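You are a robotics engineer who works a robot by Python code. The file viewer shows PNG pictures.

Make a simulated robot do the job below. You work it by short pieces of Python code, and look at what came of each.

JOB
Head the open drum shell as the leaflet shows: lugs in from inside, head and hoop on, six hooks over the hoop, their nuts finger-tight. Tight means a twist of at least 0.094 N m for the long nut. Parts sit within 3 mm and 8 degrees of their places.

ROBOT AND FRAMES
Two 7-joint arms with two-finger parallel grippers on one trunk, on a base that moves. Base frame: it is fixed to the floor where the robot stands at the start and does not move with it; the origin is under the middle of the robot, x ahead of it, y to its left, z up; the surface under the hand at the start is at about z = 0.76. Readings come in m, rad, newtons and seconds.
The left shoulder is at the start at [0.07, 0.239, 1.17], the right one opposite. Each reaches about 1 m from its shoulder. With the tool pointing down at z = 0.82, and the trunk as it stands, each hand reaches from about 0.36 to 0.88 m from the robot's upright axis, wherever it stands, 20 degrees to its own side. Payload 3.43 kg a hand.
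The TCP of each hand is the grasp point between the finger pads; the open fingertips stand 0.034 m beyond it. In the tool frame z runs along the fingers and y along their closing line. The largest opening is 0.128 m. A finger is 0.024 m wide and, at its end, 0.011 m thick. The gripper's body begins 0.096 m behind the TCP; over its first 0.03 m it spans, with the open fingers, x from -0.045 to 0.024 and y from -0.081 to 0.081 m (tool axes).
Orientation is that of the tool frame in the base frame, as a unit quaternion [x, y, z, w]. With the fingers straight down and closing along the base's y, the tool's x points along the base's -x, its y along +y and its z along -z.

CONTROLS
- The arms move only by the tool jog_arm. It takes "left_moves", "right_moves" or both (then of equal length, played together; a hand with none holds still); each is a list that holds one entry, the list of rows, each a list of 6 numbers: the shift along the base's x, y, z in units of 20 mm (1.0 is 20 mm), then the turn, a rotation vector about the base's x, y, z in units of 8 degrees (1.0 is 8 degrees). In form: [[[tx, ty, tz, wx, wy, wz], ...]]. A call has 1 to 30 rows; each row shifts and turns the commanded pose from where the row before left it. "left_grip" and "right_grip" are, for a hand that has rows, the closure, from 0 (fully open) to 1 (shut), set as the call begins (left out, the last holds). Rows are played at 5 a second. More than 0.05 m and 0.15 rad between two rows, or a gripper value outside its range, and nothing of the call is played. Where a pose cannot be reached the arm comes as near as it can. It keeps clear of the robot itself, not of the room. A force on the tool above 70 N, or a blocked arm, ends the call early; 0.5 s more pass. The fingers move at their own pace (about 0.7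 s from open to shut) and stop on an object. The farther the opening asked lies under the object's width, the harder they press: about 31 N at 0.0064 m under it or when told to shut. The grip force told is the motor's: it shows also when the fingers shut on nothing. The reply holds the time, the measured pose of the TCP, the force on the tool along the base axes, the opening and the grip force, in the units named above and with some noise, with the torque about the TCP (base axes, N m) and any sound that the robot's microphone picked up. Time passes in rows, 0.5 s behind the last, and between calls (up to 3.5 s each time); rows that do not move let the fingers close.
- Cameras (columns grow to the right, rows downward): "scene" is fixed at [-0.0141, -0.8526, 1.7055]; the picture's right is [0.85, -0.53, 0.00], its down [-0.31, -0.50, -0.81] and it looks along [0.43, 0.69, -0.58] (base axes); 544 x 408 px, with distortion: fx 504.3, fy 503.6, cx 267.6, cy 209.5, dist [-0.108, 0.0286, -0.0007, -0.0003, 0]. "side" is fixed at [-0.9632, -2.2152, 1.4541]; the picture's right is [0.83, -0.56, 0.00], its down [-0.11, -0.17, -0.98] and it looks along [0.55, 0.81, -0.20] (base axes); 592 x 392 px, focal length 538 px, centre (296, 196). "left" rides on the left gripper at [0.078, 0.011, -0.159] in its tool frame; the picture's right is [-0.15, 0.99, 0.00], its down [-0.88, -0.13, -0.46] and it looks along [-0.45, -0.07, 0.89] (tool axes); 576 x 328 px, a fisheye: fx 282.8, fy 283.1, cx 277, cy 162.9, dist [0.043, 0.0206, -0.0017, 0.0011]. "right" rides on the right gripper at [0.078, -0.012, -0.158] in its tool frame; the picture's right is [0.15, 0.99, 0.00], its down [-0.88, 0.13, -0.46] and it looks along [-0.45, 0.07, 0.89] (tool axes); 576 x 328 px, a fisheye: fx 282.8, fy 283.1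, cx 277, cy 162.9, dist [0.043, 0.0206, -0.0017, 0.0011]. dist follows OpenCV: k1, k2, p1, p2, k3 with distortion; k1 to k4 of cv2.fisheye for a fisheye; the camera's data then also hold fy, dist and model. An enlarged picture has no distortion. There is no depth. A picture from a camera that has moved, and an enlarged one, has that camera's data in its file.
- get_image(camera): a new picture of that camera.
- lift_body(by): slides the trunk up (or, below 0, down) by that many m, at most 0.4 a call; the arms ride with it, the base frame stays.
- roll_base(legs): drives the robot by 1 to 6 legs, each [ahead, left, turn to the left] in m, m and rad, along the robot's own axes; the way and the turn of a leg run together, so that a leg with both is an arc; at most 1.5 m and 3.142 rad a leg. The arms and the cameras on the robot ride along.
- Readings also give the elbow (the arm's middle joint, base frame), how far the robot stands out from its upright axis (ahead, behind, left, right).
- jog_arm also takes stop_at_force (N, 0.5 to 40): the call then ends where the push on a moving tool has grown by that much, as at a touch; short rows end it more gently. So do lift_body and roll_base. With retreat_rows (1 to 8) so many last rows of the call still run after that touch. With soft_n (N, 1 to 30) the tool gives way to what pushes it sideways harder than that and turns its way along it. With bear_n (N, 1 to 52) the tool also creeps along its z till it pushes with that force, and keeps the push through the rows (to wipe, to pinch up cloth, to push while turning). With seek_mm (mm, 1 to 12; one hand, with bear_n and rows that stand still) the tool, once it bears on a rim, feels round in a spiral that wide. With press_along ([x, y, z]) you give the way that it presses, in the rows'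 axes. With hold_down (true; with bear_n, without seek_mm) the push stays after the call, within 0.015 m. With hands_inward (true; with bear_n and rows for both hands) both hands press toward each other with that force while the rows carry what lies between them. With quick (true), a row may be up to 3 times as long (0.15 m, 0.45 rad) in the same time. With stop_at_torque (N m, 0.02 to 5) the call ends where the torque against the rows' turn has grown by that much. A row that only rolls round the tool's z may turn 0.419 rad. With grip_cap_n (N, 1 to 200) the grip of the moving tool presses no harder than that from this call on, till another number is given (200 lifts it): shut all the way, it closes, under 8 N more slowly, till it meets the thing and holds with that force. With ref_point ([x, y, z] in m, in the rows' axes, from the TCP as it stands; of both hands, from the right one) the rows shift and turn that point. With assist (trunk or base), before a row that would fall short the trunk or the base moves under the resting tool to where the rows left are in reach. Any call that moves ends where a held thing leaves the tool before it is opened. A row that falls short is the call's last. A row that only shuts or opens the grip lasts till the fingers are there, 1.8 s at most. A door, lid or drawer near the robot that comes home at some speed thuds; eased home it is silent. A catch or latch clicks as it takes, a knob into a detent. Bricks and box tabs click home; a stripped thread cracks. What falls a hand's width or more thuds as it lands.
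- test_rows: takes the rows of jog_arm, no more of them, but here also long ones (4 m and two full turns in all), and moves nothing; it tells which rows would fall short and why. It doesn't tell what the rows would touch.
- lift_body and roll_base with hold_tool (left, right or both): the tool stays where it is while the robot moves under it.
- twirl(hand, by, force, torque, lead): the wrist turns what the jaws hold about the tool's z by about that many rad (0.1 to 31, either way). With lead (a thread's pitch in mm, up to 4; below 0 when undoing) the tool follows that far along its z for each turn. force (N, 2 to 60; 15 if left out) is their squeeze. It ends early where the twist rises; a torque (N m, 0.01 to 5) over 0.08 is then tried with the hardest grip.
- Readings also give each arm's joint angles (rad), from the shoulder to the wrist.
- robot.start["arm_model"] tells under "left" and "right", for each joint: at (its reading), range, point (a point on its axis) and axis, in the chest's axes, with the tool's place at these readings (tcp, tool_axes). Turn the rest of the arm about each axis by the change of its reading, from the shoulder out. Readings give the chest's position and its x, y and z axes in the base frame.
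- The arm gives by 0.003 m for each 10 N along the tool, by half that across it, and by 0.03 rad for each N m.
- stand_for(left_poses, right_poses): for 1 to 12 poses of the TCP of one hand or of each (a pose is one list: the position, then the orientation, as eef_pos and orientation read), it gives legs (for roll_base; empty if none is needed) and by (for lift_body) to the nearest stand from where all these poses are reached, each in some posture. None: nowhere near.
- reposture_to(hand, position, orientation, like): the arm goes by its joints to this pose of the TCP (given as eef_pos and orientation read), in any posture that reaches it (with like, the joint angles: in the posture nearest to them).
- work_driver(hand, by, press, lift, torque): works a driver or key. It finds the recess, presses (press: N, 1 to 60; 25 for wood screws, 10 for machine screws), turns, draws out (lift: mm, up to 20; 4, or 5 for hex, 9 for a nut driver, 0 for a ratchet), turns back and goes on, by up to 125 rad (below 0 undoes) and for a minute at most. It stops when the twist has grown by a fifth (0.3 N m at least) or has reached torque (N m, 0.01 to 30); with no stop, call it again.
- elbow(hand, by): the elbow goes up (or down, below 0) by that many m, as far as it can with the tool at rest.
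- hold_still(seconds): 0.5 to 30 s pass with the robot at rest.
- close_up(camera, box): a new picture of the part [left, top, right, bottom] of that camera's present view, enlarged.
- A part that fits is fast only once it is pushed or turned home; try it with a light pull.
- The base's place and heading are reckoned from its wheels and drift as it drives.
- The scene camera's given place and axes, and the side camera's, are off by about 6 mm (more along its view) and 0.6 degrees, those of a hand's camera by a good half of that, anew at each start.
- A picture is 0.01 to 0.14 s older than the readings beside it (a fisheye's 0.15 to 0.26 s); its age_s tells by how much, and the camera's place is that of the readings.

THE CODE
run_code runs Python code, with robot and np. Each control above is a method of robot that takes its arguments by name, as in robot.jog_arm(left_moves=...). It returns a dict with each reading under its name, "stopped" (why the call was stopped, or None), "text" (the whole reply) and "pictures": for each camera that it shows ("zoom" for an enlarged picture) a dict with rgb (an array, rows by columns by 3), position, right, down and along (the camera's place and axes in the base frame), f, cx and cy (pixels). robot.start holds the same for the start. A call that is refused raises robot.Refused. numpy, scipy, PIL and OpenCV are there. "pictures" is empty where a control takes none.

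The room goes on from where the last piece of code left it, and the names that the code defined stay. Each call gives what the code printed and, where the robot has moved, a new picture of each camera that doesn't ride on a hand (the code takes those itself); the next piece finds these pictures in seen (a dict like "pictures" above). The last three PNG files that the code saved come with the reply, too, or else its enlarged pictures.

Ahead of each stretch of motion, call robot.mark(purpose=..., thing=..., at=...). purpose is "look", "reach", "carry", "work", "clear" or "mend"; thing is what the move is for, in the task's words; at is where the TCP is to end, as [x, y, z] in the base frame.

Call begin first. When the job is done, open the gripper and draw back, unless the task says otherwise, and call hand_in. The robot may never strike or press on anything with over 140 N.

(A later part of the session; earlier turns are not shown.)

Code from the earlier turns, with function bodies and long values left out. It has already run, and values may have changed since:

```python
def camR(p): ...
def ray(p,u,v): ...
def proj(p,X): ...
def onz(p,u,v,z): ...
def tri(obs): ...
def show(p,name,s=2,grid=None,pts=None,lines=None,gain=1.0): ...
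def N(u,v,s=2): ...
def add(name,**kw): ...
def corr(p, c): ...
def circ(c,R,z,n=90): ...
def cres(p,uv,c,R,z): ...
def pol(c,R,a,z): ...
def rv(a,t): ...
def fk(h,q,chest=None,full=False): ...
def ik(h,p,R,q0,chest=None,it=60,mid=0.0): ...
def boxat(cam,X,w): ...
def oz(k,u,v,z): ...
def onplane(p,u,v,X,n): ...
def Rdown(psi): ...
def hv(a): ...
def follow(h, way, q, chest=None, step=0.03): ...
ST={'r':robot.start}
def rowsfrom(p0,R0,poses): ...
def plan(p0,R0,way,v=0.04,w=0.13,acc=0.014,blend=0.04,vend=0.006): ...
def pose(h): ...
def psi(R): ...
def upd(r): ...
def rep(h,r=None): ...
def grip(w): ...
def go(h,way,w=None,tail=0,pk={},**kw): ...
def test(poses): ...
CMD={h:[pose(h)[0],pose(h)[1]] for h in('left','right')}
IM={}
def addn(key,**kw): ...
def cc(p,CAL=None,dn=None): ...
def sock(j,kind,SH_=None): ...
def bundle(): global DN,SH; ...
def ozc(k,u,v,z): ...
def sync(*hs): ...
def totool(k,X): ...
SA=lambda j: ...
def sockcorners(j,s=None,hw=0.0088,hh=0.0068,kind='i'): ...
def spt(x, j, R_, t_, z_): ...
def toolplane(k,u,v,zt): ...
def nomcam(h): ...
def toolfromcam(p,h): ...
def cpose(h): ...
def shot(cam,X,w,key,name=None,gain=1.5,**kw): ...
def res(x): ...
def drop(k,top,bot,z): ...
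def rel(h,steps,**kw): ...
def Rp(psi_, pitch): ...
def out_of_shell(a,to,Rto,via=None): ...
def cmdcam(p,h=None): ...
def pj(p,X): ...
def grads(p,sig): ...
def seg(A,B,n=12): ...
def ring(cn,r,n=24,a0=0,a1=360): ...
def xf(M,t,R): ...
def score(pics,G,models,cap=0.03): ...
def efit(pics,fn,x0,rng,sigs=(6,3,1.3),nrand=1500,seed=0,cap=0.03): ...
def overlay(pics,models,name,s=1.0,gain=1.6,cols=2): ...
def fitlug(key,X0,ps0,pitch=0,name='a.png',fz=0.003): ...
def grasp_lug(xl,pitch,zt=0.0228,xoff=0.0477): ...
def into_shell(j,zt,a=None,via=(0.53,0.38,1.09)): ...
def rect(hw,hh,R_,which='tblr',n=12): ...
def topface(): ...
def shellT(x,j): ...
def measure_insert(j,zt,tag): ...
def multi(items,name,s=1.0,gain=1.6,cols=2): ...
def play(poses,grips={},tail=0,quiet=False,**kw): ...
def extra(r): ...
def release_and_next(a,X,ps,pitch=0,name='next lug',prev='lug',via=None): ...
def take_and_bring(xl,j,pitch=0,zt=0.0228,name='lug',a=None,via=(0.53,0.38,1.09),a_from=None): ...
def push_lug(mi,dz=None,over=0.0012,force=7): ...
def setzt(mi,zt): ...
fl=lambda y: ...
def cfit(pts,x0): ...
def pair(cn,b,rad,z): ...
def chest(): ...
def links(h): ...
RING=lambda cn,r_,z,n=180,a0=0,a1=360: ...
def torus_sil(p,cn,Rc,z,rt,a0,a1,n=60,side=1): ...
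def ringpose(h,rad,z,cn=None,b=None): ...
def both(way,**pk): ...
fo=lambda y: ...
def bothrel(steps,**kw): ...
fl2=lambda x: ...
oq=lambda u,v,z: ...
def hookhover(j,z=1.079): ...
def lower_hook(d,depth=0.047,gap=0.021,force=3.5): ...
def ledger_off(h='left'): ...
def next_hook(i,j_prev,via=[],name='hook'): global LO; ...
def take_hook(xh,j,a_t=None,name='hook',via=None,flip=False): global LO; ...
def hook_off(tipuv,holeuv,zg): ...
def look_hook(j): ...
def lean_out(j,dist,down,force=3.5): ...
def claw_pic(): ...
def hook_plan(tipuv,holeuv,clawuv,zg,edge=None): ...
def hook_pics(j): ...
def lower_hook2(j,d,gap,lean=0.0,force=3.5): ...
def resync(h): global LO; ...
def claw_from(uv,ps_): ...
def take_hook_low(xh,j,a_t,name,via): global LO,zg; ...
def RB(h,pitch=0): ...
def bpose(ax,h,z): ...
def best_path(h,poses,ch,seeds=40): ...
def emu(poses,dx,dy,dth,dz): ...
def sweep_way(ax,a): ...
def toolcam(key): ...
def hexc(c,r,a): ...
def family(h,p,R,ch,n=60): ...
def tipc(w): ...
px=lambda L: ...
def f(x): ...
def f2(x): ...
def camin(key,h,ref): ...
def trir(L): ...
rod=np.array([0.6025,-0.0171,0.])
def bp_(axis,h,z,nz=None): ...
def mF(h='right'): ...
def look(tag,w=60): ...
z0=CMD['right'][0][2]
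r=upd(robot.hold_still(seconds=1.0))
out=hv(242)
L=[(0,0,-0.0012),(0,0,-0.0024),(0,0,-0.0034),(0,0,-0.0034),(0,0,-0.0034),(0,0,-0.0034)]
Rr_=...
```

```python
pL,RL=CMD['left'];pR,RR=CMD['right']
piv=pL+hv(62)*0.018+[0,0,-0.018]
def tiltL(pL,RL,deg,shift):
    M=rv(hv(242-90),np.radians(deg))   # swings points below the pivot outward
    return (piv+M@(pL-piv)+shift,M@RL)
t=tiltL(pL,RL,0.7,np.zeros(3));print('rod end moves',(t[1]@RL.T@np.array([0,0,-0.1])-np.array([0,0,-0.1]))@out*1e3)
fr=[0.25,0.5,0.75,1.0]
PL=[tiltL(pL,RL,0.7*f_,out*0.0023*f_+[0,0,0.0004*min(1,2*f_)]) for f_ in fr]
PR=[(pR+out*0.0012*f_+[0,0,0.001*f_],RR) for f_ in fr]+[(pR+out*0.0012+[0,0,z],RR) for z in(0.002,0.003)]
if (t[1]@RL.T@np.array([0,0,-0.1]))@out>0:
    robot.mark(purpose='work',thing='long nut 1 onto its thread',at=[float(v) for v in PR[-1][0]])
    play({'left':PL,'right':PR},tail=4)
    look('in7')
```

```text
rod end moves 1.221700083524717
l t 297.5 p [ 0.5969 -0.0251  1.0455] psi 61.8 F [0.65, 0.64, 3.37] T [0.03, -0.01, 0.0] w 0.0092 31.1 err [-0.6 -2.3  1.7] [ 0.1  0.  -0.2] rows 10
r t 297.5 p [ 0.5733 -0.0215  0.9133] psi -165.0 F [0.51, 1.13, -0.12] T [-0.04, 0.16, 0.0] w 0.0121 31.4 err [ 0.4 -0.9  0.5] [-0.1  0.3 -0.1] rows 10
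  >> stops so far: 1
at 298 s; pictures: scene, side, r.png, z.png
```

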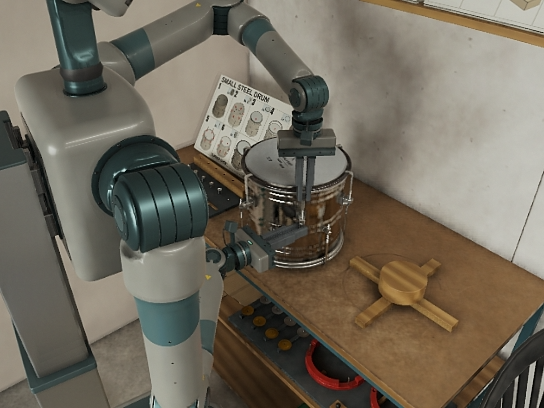

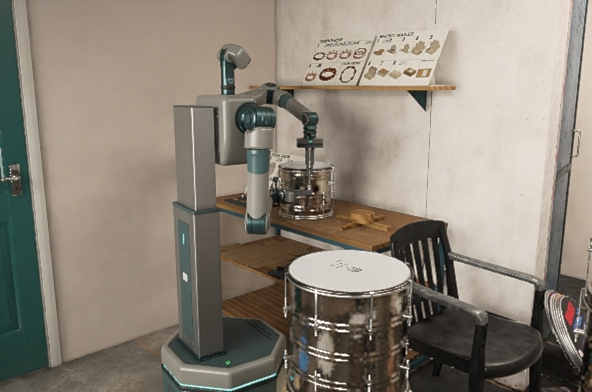

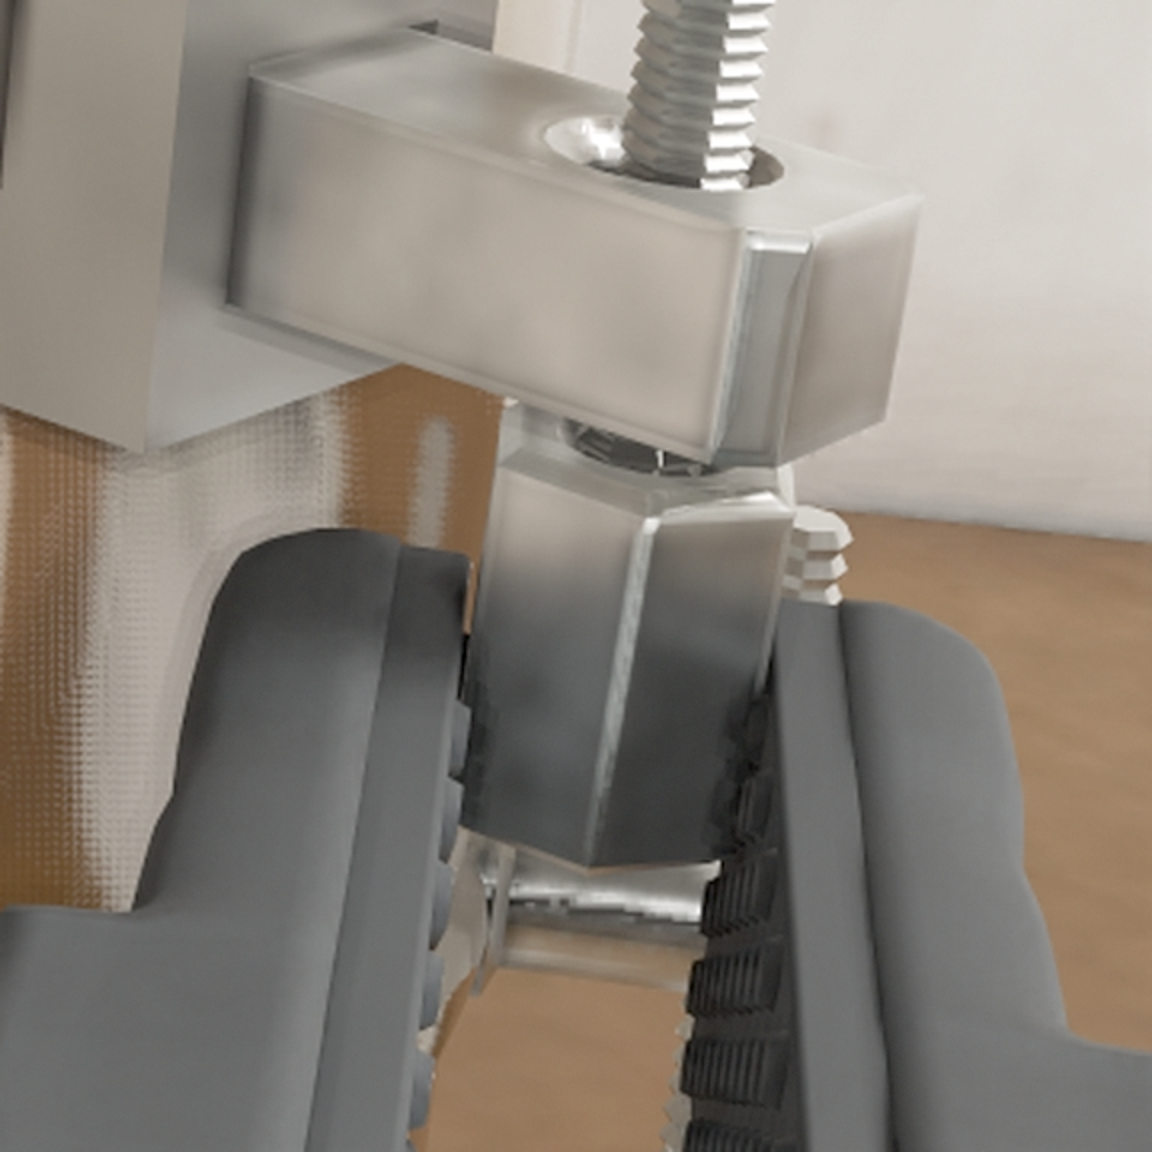

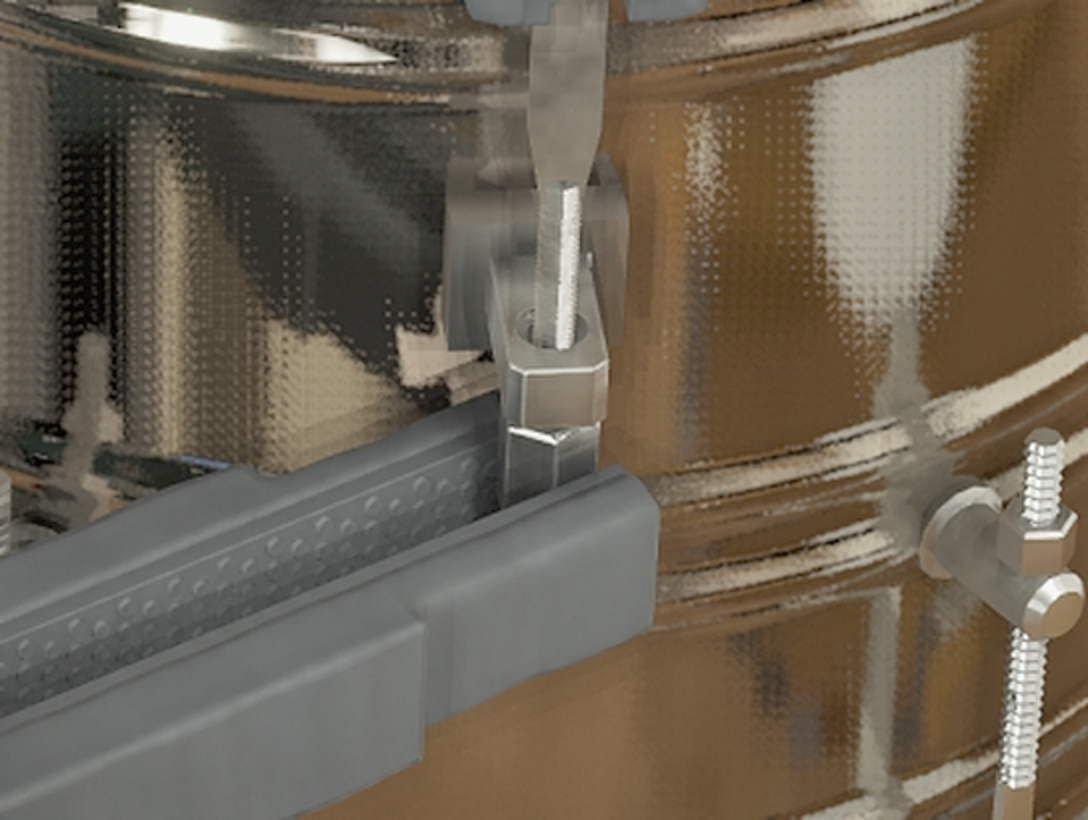

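```python
pL,RL=CMD['left'];pR,RR=CMD['right']
PL=[(pL-out*0.001*f_,RL) for f_ in(0.5,1,1)]
PR=[(pR-out*0.0009*f_+[0,0,z],RR) for f_,z in((0.5,0.0007),(1,0.0014),(1,0.002))]
play({'left':PL,'right':PR},tail=4)
look('in8')
```

```text
l t 299.0 p [ 0.5983 -0.0256  1.0469] psi 61.9 F [-0.44, 0.19, 5.73] T [0.08, 0.05, 0.0] w 0.0092 31.0 err [ 0.3 -3.7  3.1] [ 0.2  0.2 -0.2] rows 7
r t 299.0 p [ 0.5741 -0.0193  0.9142] psi -169.5 F [0.45, 0.43, -0.29] T [-0.04, 0.21, 0.02] w 0.0121 30.8 err [ 0.8  0.6 -0.6] [-0.1  0.5  0. ] rows 7
  >> stops so far: 1
at 299 s; pictures: scene, side, r.png, z.png
```

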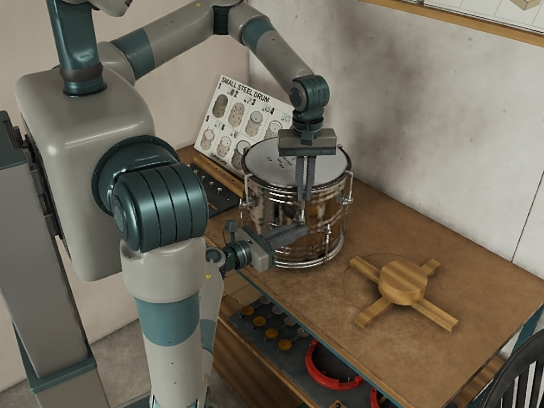

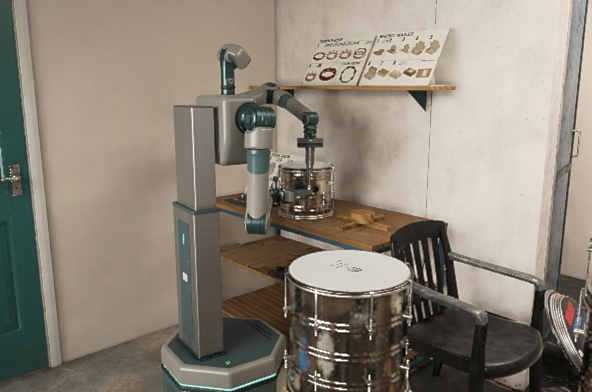

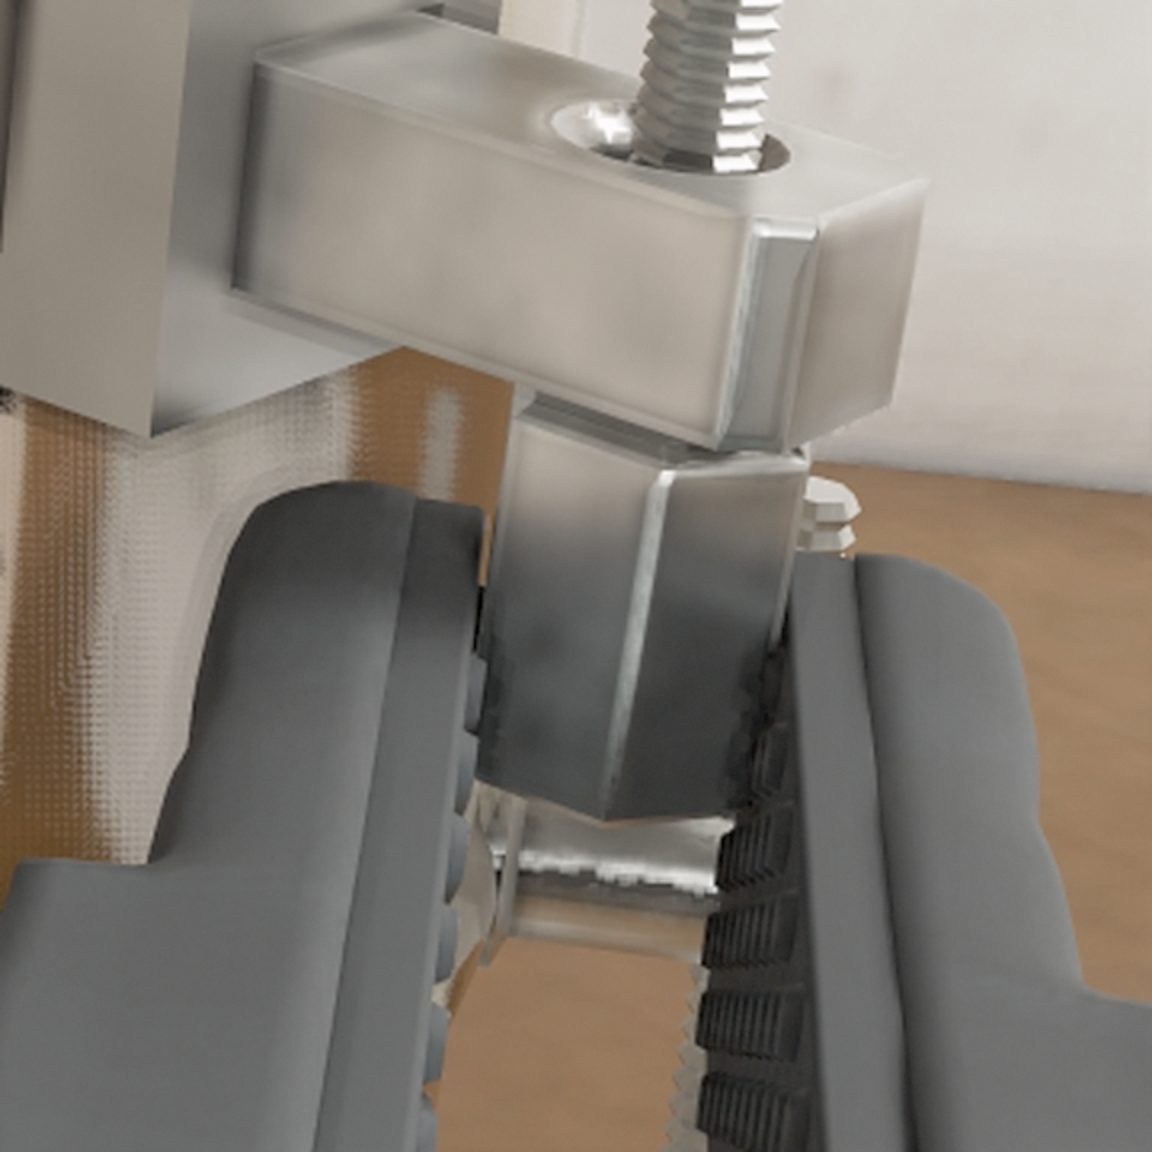

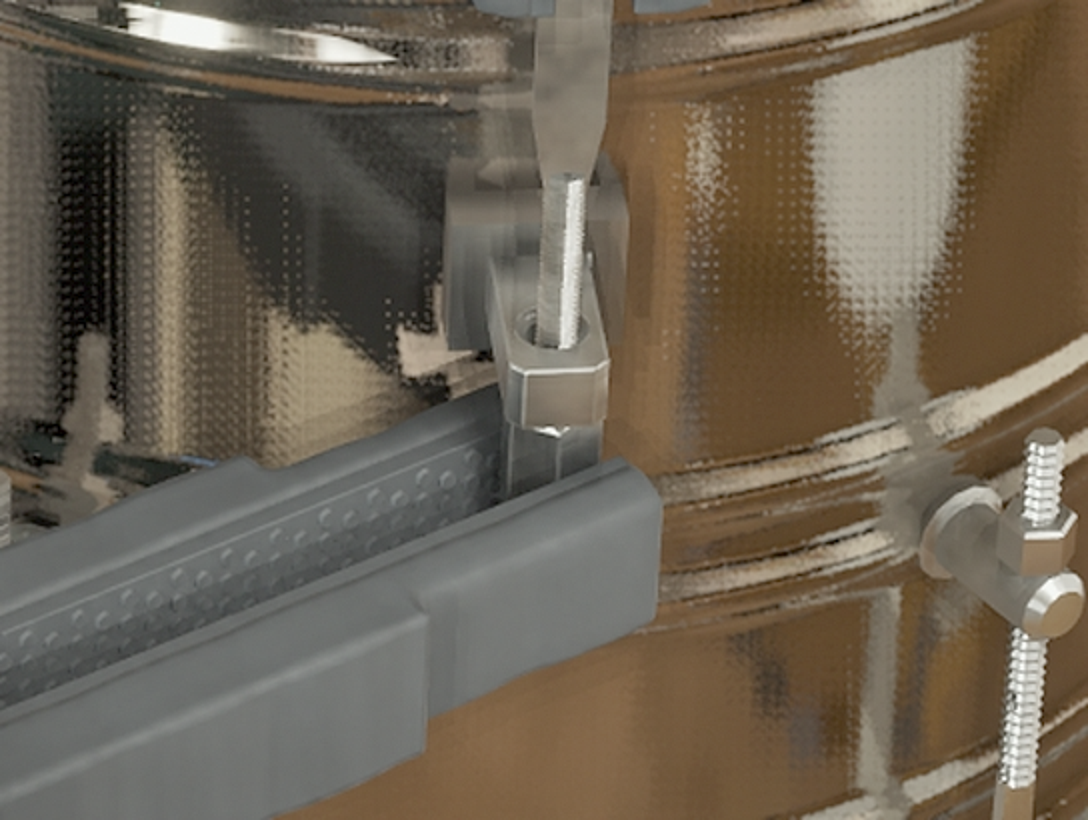

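```python
def heading(R): return np.degrees(np.arctan2(R[1,2],R[0,2]))
def prof(total,wmax,acc=0.04):
    """row fractions for a turn of total rad, at most wmax rad a row"""
    s=np.linspace(0,abs(total),400);sm=(s[1:]+s[:-1])/2
    v=np.minimum(wmax,np.minimum(np.sqrt(0.025**2+2*acc*sm),np.sqrt(0.02**2+2*acc*0.8*(s[-1]-sm))))
    T=np.r_[0,np.cumsum(np.diff(s)/v)];n=int(np.ceil(T[-1]))
    return np.interp(np.linspace(0,T[-1],n+1)[1:],T,s)/s[-1]
def sweep(h1,dc=(0,0,0),nz0=0.027,nz1=None,wmax=0.1,early=False):
    p,R=CMD['right'];h0=heading(R);c=p+R[:,2]*nz0;nz1=nz0 if nz1 is None else nz1
    out_=[]
    for f_ in prof(np.radians(h1-h0),wmax):
        h=h0+(h1-h0)*f_;g=min(1,f_*4) if early else f_
        out_.append((c+np.array(dc)*g-hv(h)*(nz0+(nz1-nz0)*f_),RB(h)))
    return out_
def wr():
    r=ST['r'];F=mF();T=np.array(r['right_ft_torque']);R=pose('right')[1];h=heading(R)
    Tn=T-np.cross(R[:,2]*NZc,F)
    print('t %.0f hd %.1f  Fr out %.1f tan %.1f z %.1f | Tz(nut) %.2f Tpitch %.2f Troll %.2f | Fl out %.1f tan %.1f z %.1f Tl'%(r['clock'],h,F@out,F@hv(332),F[2],Tn[2],T@hv(h+90),T@hv(h),mF('left')@out,mF('left')@hv(332),mF('left')[2]),r['left_ft_torque'],'w',r['right_gripper_width'],'err',((pose('right')[0]-CMD['right'][0])*1e3).round(1),r['stopped'] or '')
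NZc=0.027
PR=sweep(62,(0,0,-0.0022),wmax=0.09,early=True)
pL,RL=CMD['left'];PL=[(pL+[0,0,-0.001*min(1,(i+1)/4)],RL) for i in range(len(PR))]
print(len(PR));test({'left':PL,'right':PR})
robot.mark(purpose='work',thing='long nut 1 (run it up)',at=[float(v) for v in PR[-1][0]])
play({'left':PL,'right':PR},tail=3);wr();print(ST['r']['right_joint angles'],ST['r']['right_elbow'])
look('s1')
```

```text
14
test: every row is in reach
l t 302.5 p [ 0.5977 -0.0251  1.0436] psi 61.8 F [0.74, 0.75, 3.36] T [-0.08, -0.03, 0.01] w 0.0092 30.7 err [-0.3 -3.2  0.8] [ 0.1  0.1 -0.2] rows 17
r t 302.5 p [ 0.5885 -0.0433  0.9127] psi -149.0 F [0.52, 1.58, 0.33] T [-0.04, -0.02, -0.02] w 0.0121 30.7 err [ 0.9 -0.6  0.1] [-0.1  0.2 -0.1] rows 17
  >> stops so far: 1
t 302 hd 61.9  Fr out -1.6 tan -0.3 z 0.3 | Tz(nut) -0.03 Tpitch 0.03 Troll -0.04 | Fl out -1.0 tan 0.3 z 3.4 Tl [-0.08, -0.03, 0.01] w 0.0121 err [ 0.9 -0.6  0.1] 
[0.23, 0.567, -0.906, 1.871, -0.967, 0.164, -1.651] [0.2586, -0.5097, 0.9502]
at 303 s; pictures: scene, side, r.png, z.png
```

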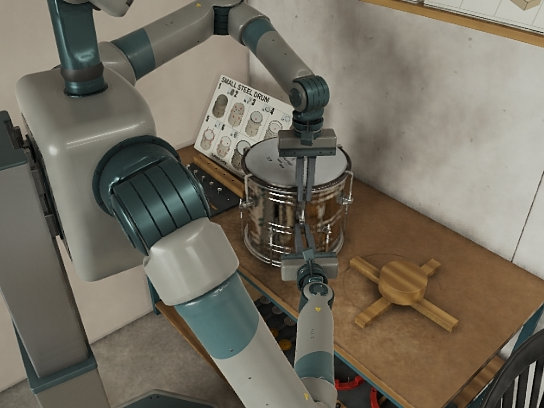

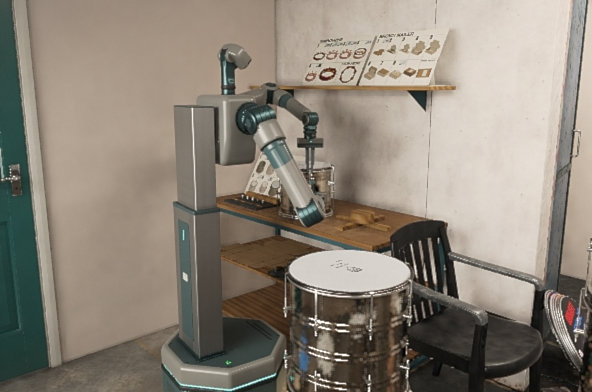

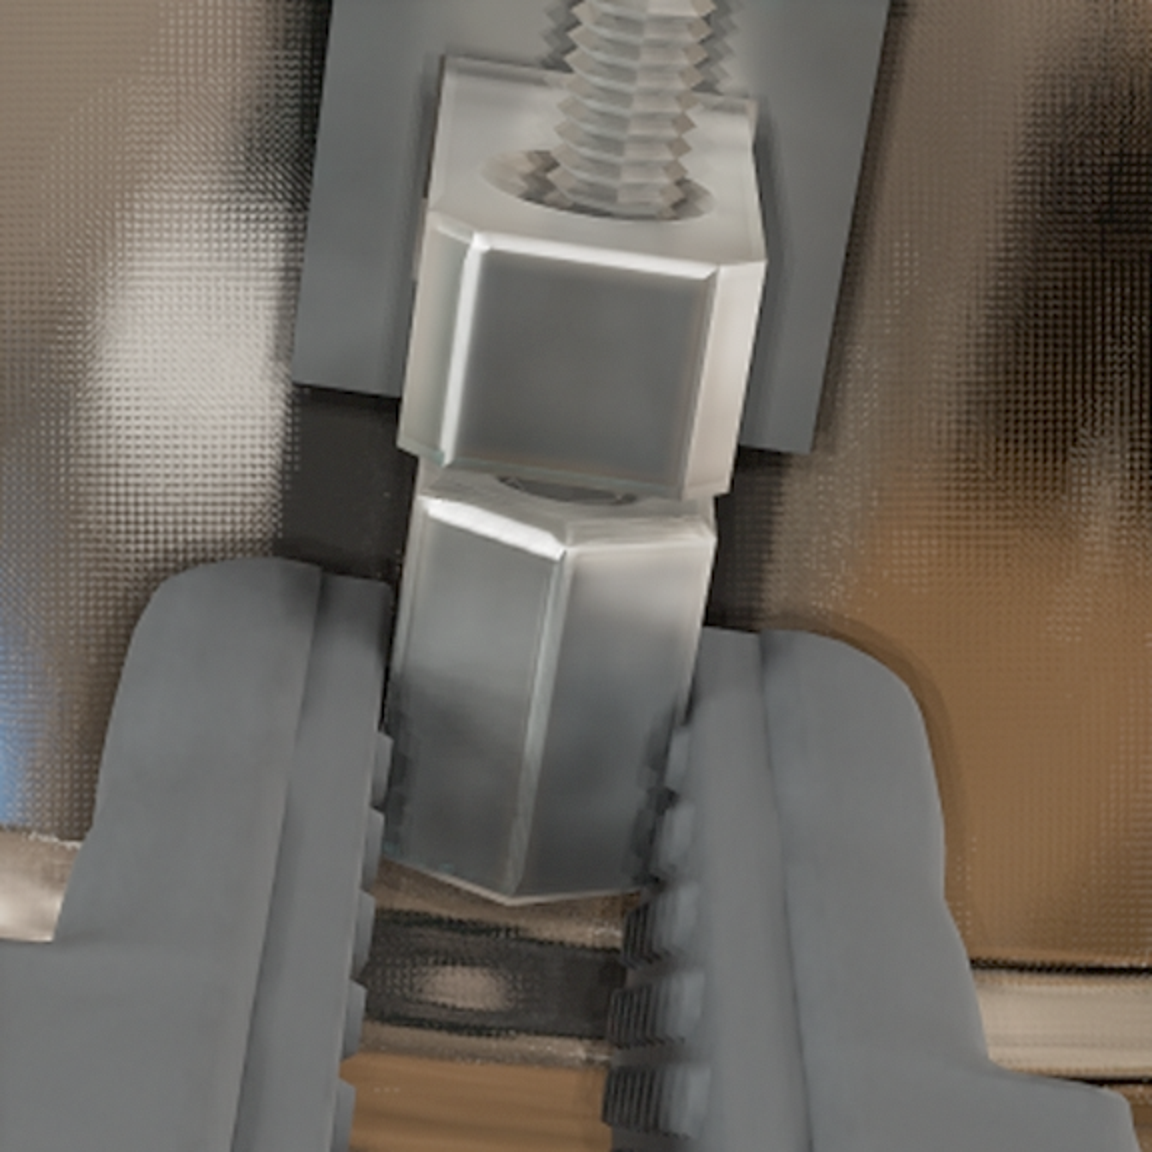

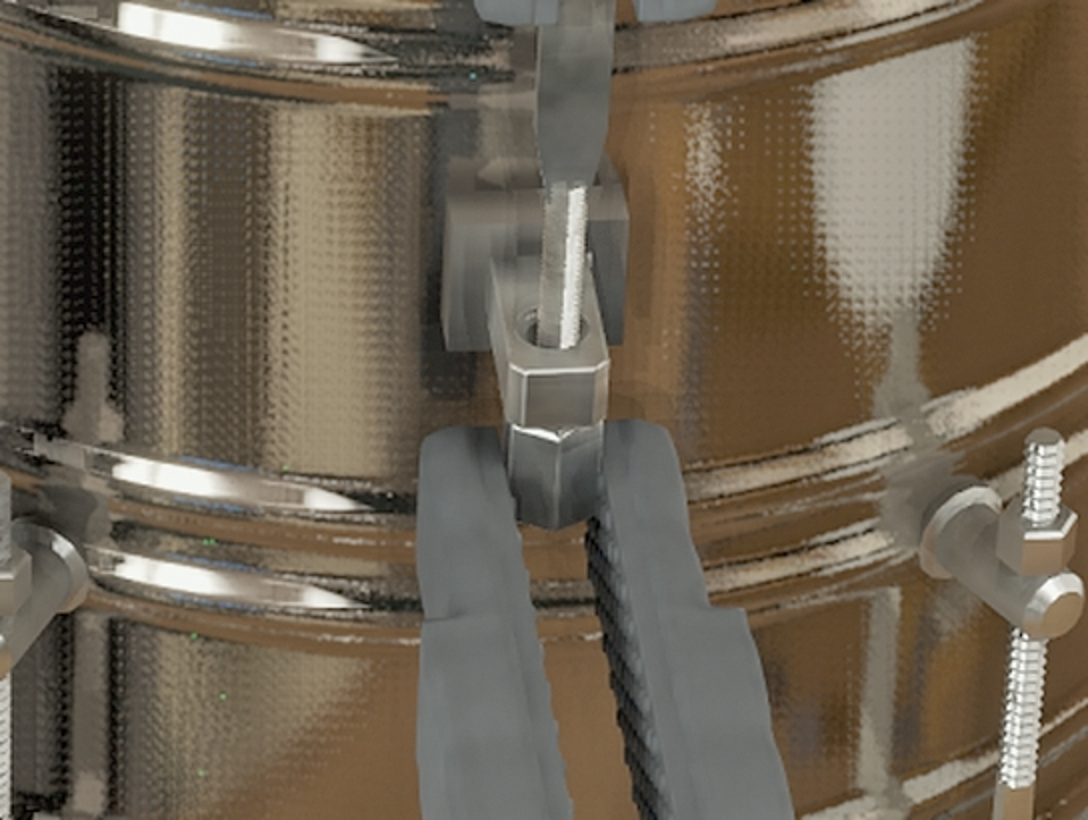

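```python
PR=sweep(122,(0,0,0.0008),wmax=0.1,early=True)
PL=[tuple(CMD['left'])]*len(PR)
play({'left':PL,'right':PR},tail=3,quiet=True);wr();print(ST['r']['right_joint angles'],ST['r']['right_elbow'])
look('s2')
```

```text
t 306 hd 121.9  Fr out 0.2 tan -0.7 z 0.1 | Tz(nut) 0.01 Tpitch 0.05 Troll -0.04 | Fl out -0.9 tan 1.1 z 2.9 Tl [0.08, -0.16, 0.0] w 0.0121 err [ 0.5 -0.6  0.6] 
[0.761, 0.288, -1.021, 0.977, -0.778, 1.564, -1.815] [0.4526, -0.3938, 1.0203]
at 306 s; pictures: scene, side, r.png, z.png
```

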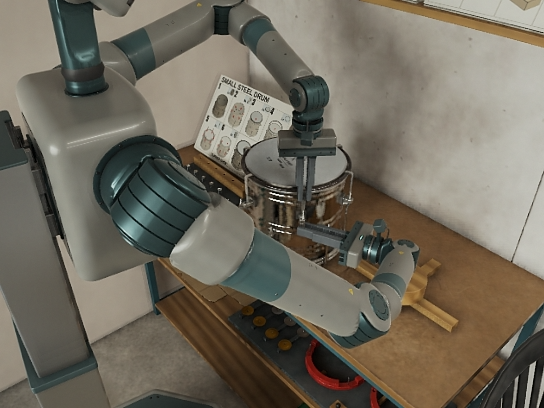

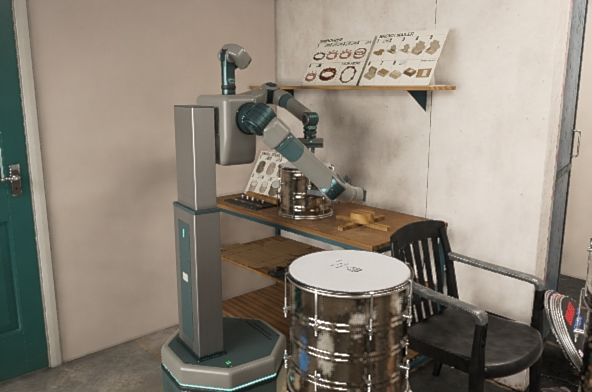

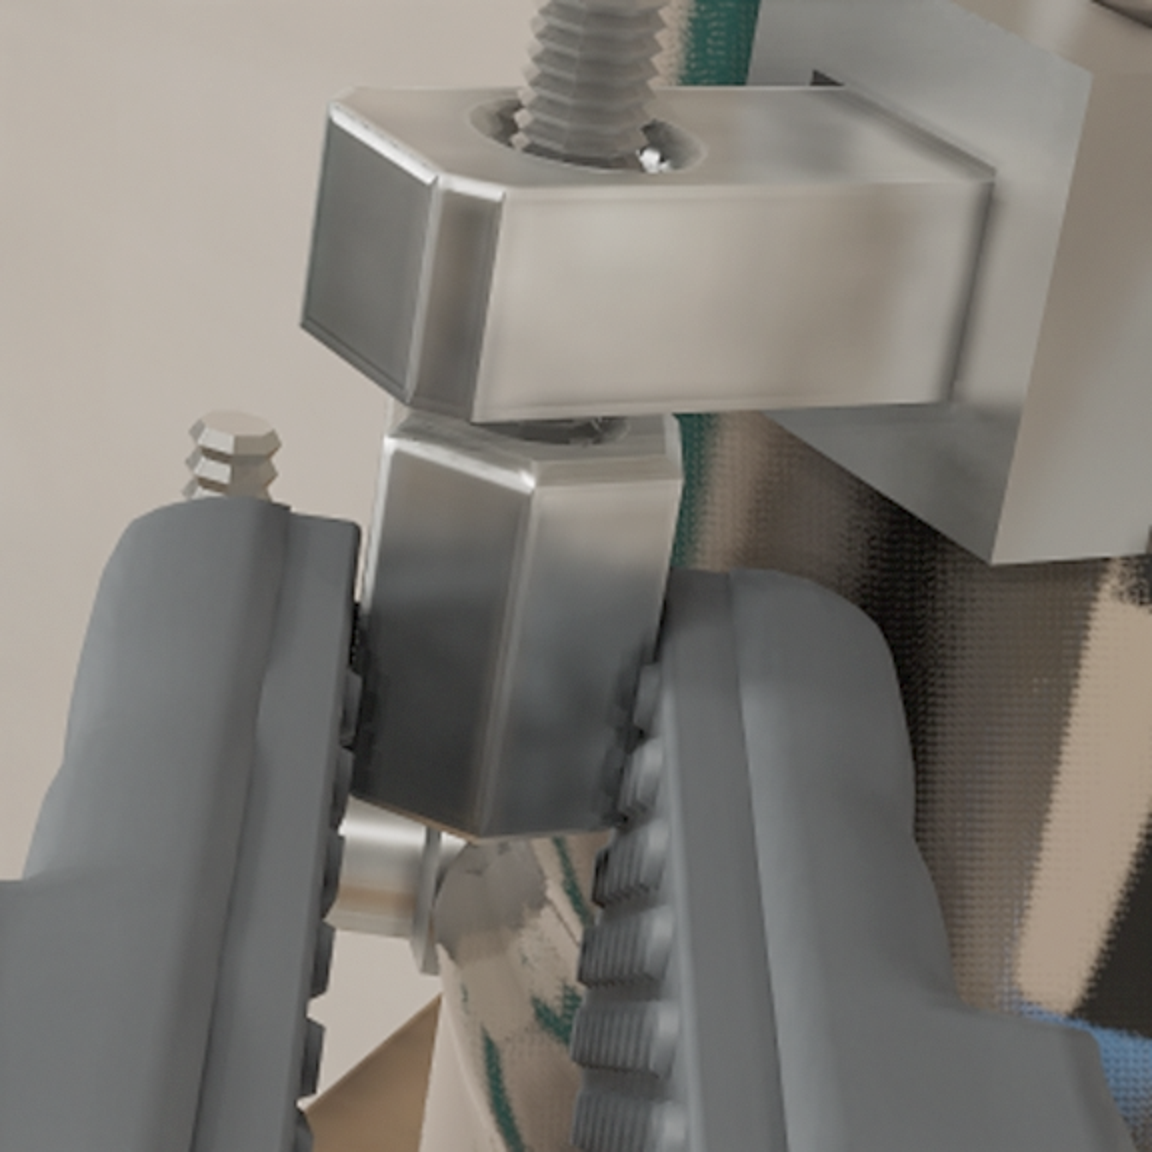

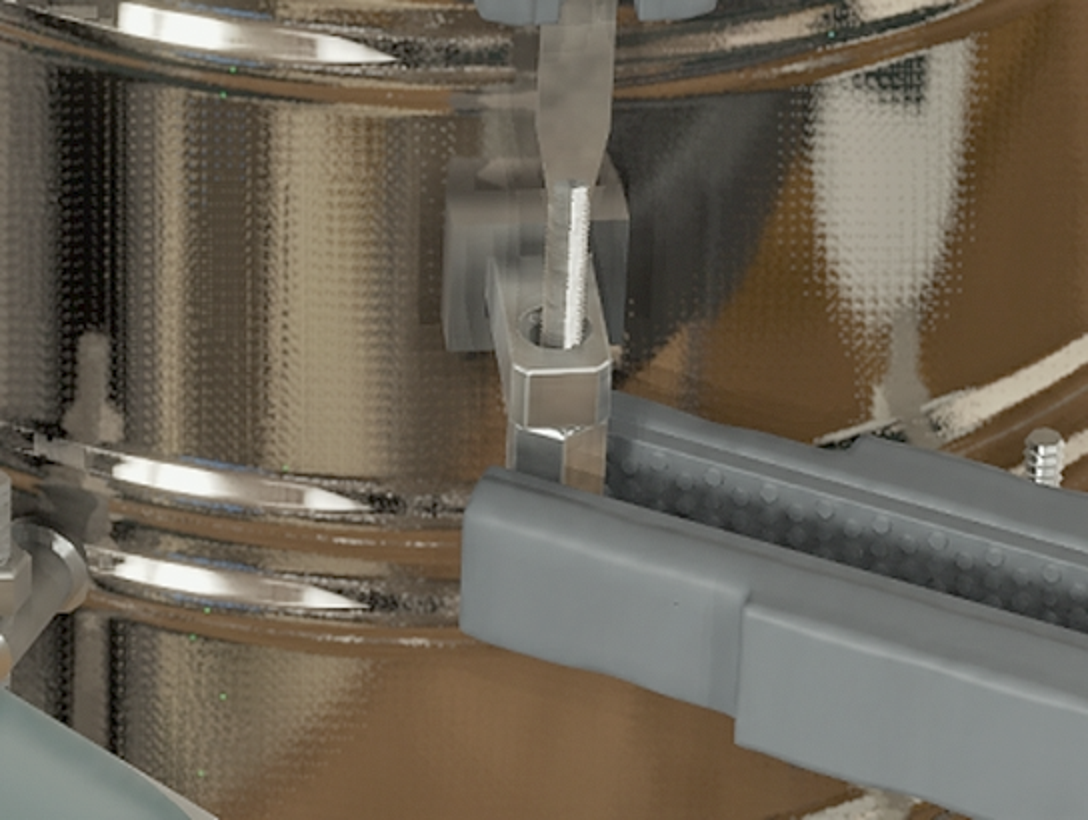

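```python
robot.mark(purpose='work',thing='long nut 1 (light pull to try the thread)',at=[float(v) for v in CMD['right'][0]-[0,0,0.0035]])
pR,RR=CMD['right']
play({'left':[tuple(CMD['left'])]*3,'right':[(pR-[0,0,z],RR) for z in(0.0012,0.0025,0.0035)]},tail=3,quiet=True);wr()
look('s3')
```

```text
t 308 hd 122.0  Fr out 1.4 tan -0.9 z 5.2 | Tz(nut) 0.00 Tpitch -0.12 Troll -0.11 | Fl out -1.9 tan 1.5 z 1.5 Tl [0.22, -0.13, 0.0] w 0.0121 err [1.1 0.1 3.6]
at 308 s; pictures: scene, side, r.png, z.png
```

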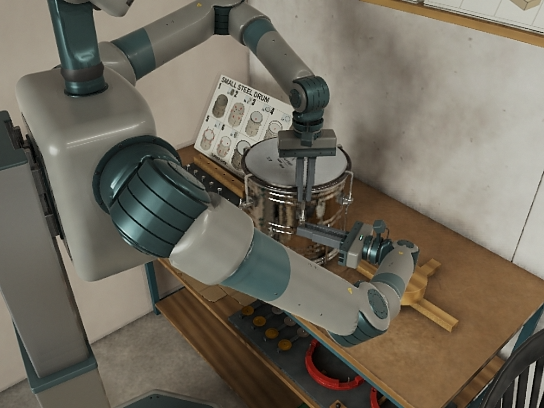

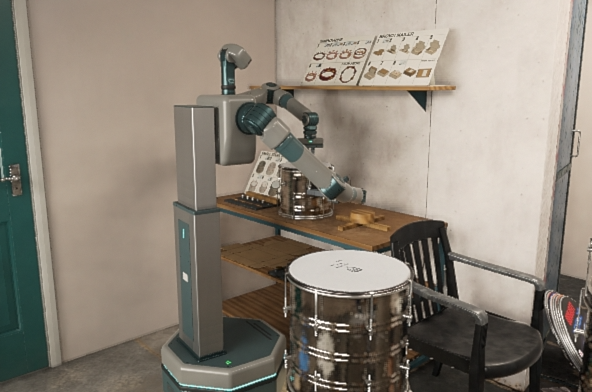

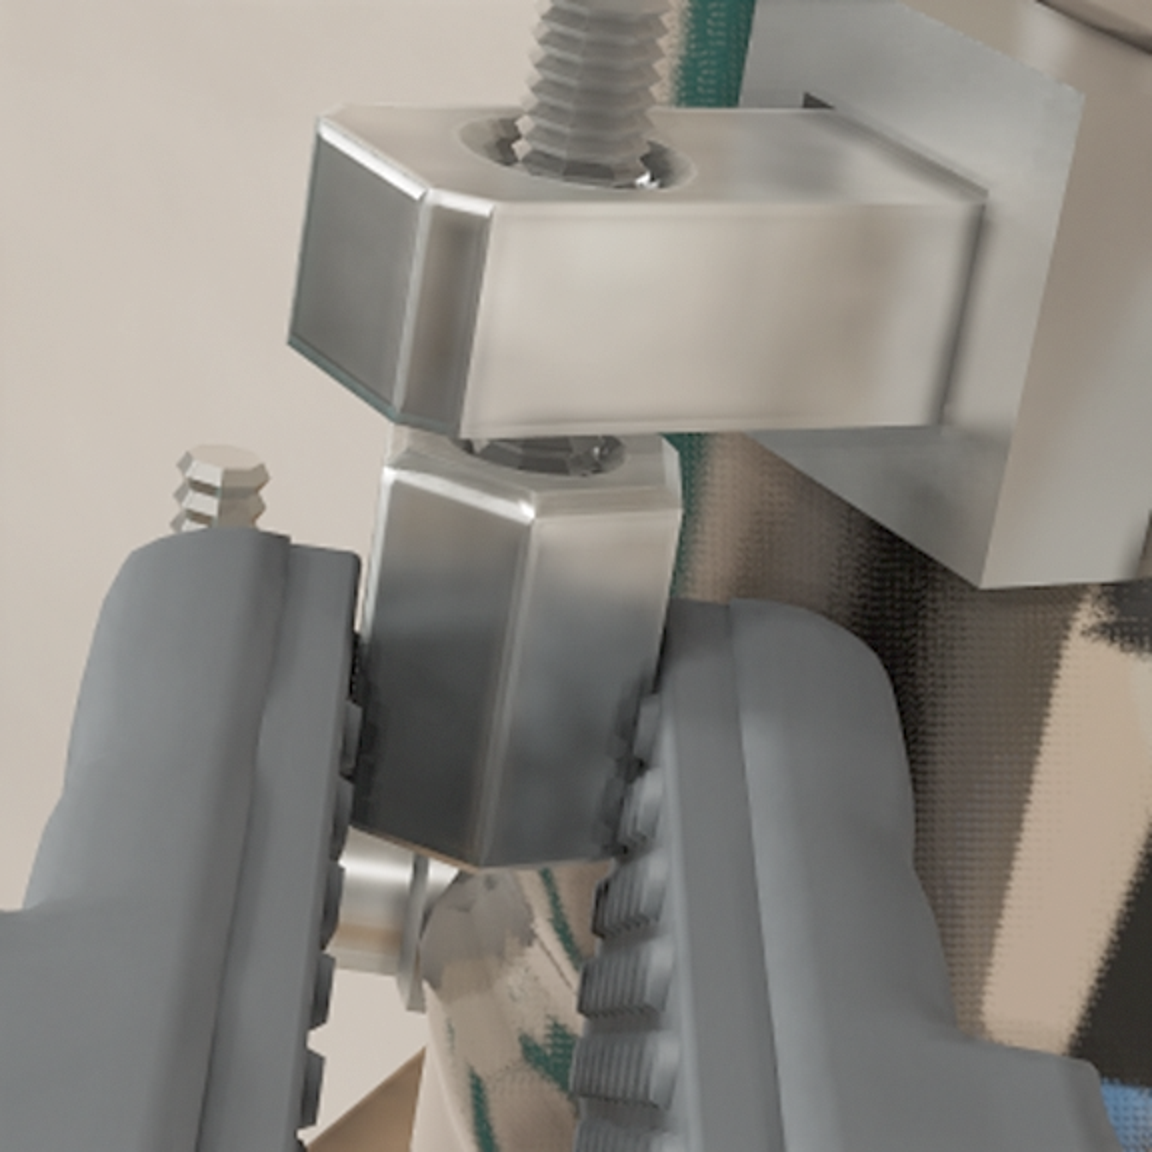

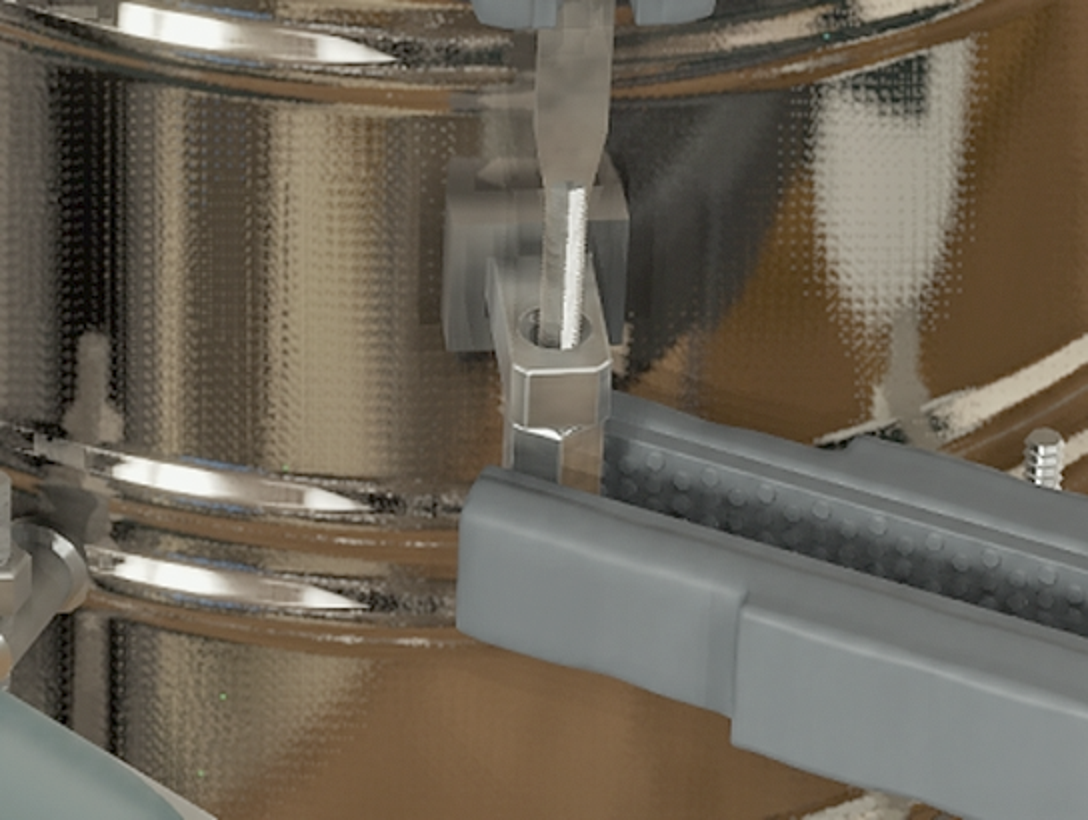

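```python
pR,RR=CMD['right'];tan=hv(332)
robot.mark(purpose='work',thing='long nut 1 (run it up)',at=[float(v) for v in pR])
play({'right':[(pR+[0,0,0.0012]-tan*0.0002,RR),(pR+[0,0,0.0024]-tan*0.0004,RR)]},quiet=True);wr()
play({'right':[tuple(CMD['right'])]},{'right':grip(0.020)},quiet=True);wr()
PR=sweep(2,(0,0,0),nz0=0.027,nz1=0.0285,wmax=0.13);NZc=0.0285
print(len(PR));test({'right':PR})
play({'right':PR},quiet=True);wr();print(ST['r']['right_joint angles'])
look('s4')
```

```text
t 308 hd 121.9  Fr out 1.3 tan -0.5 z 1.5 | Tz(nut) 0.00 Tpitch -0.04 Troll -0.03 | Fl out -1.2 tan 1.8 z 3.1 Tl [0.14, -0.13, -0.01] w 0.0121 err [ 1.2 -0.6  1.5] 
t 309 hd 122.0  Fr out 0.5 tan -0.2 z 0.2 | Tz(nut) 0.01 Tpitch -0.01 Troll 0.00 | Fl out -1.7 tan 0.5 z 3.3 Tl [0.09, -0.06, -0.02] w 0.0201 err [ 0.8 -0.2  1.1] 
19
test: every row is in reach
t 314 hd 2.1  Fr out 0.5 tan -0.1 z 0.0 | Tz(nut) 0.00 Tpitch -0.03 Troll -0.00 | Fl out -0.4 tan 2.0 z 3.0 Tl [0.11, -0.06, 0.01] w 0.0201 err [ 0.3 -0.1  0.3] 
[-0.08, 0.065, -0.942, 1.866, -1.443, -0.92, -1.824]
at 314 s; pictures: scene, side, r.png, z.png
```

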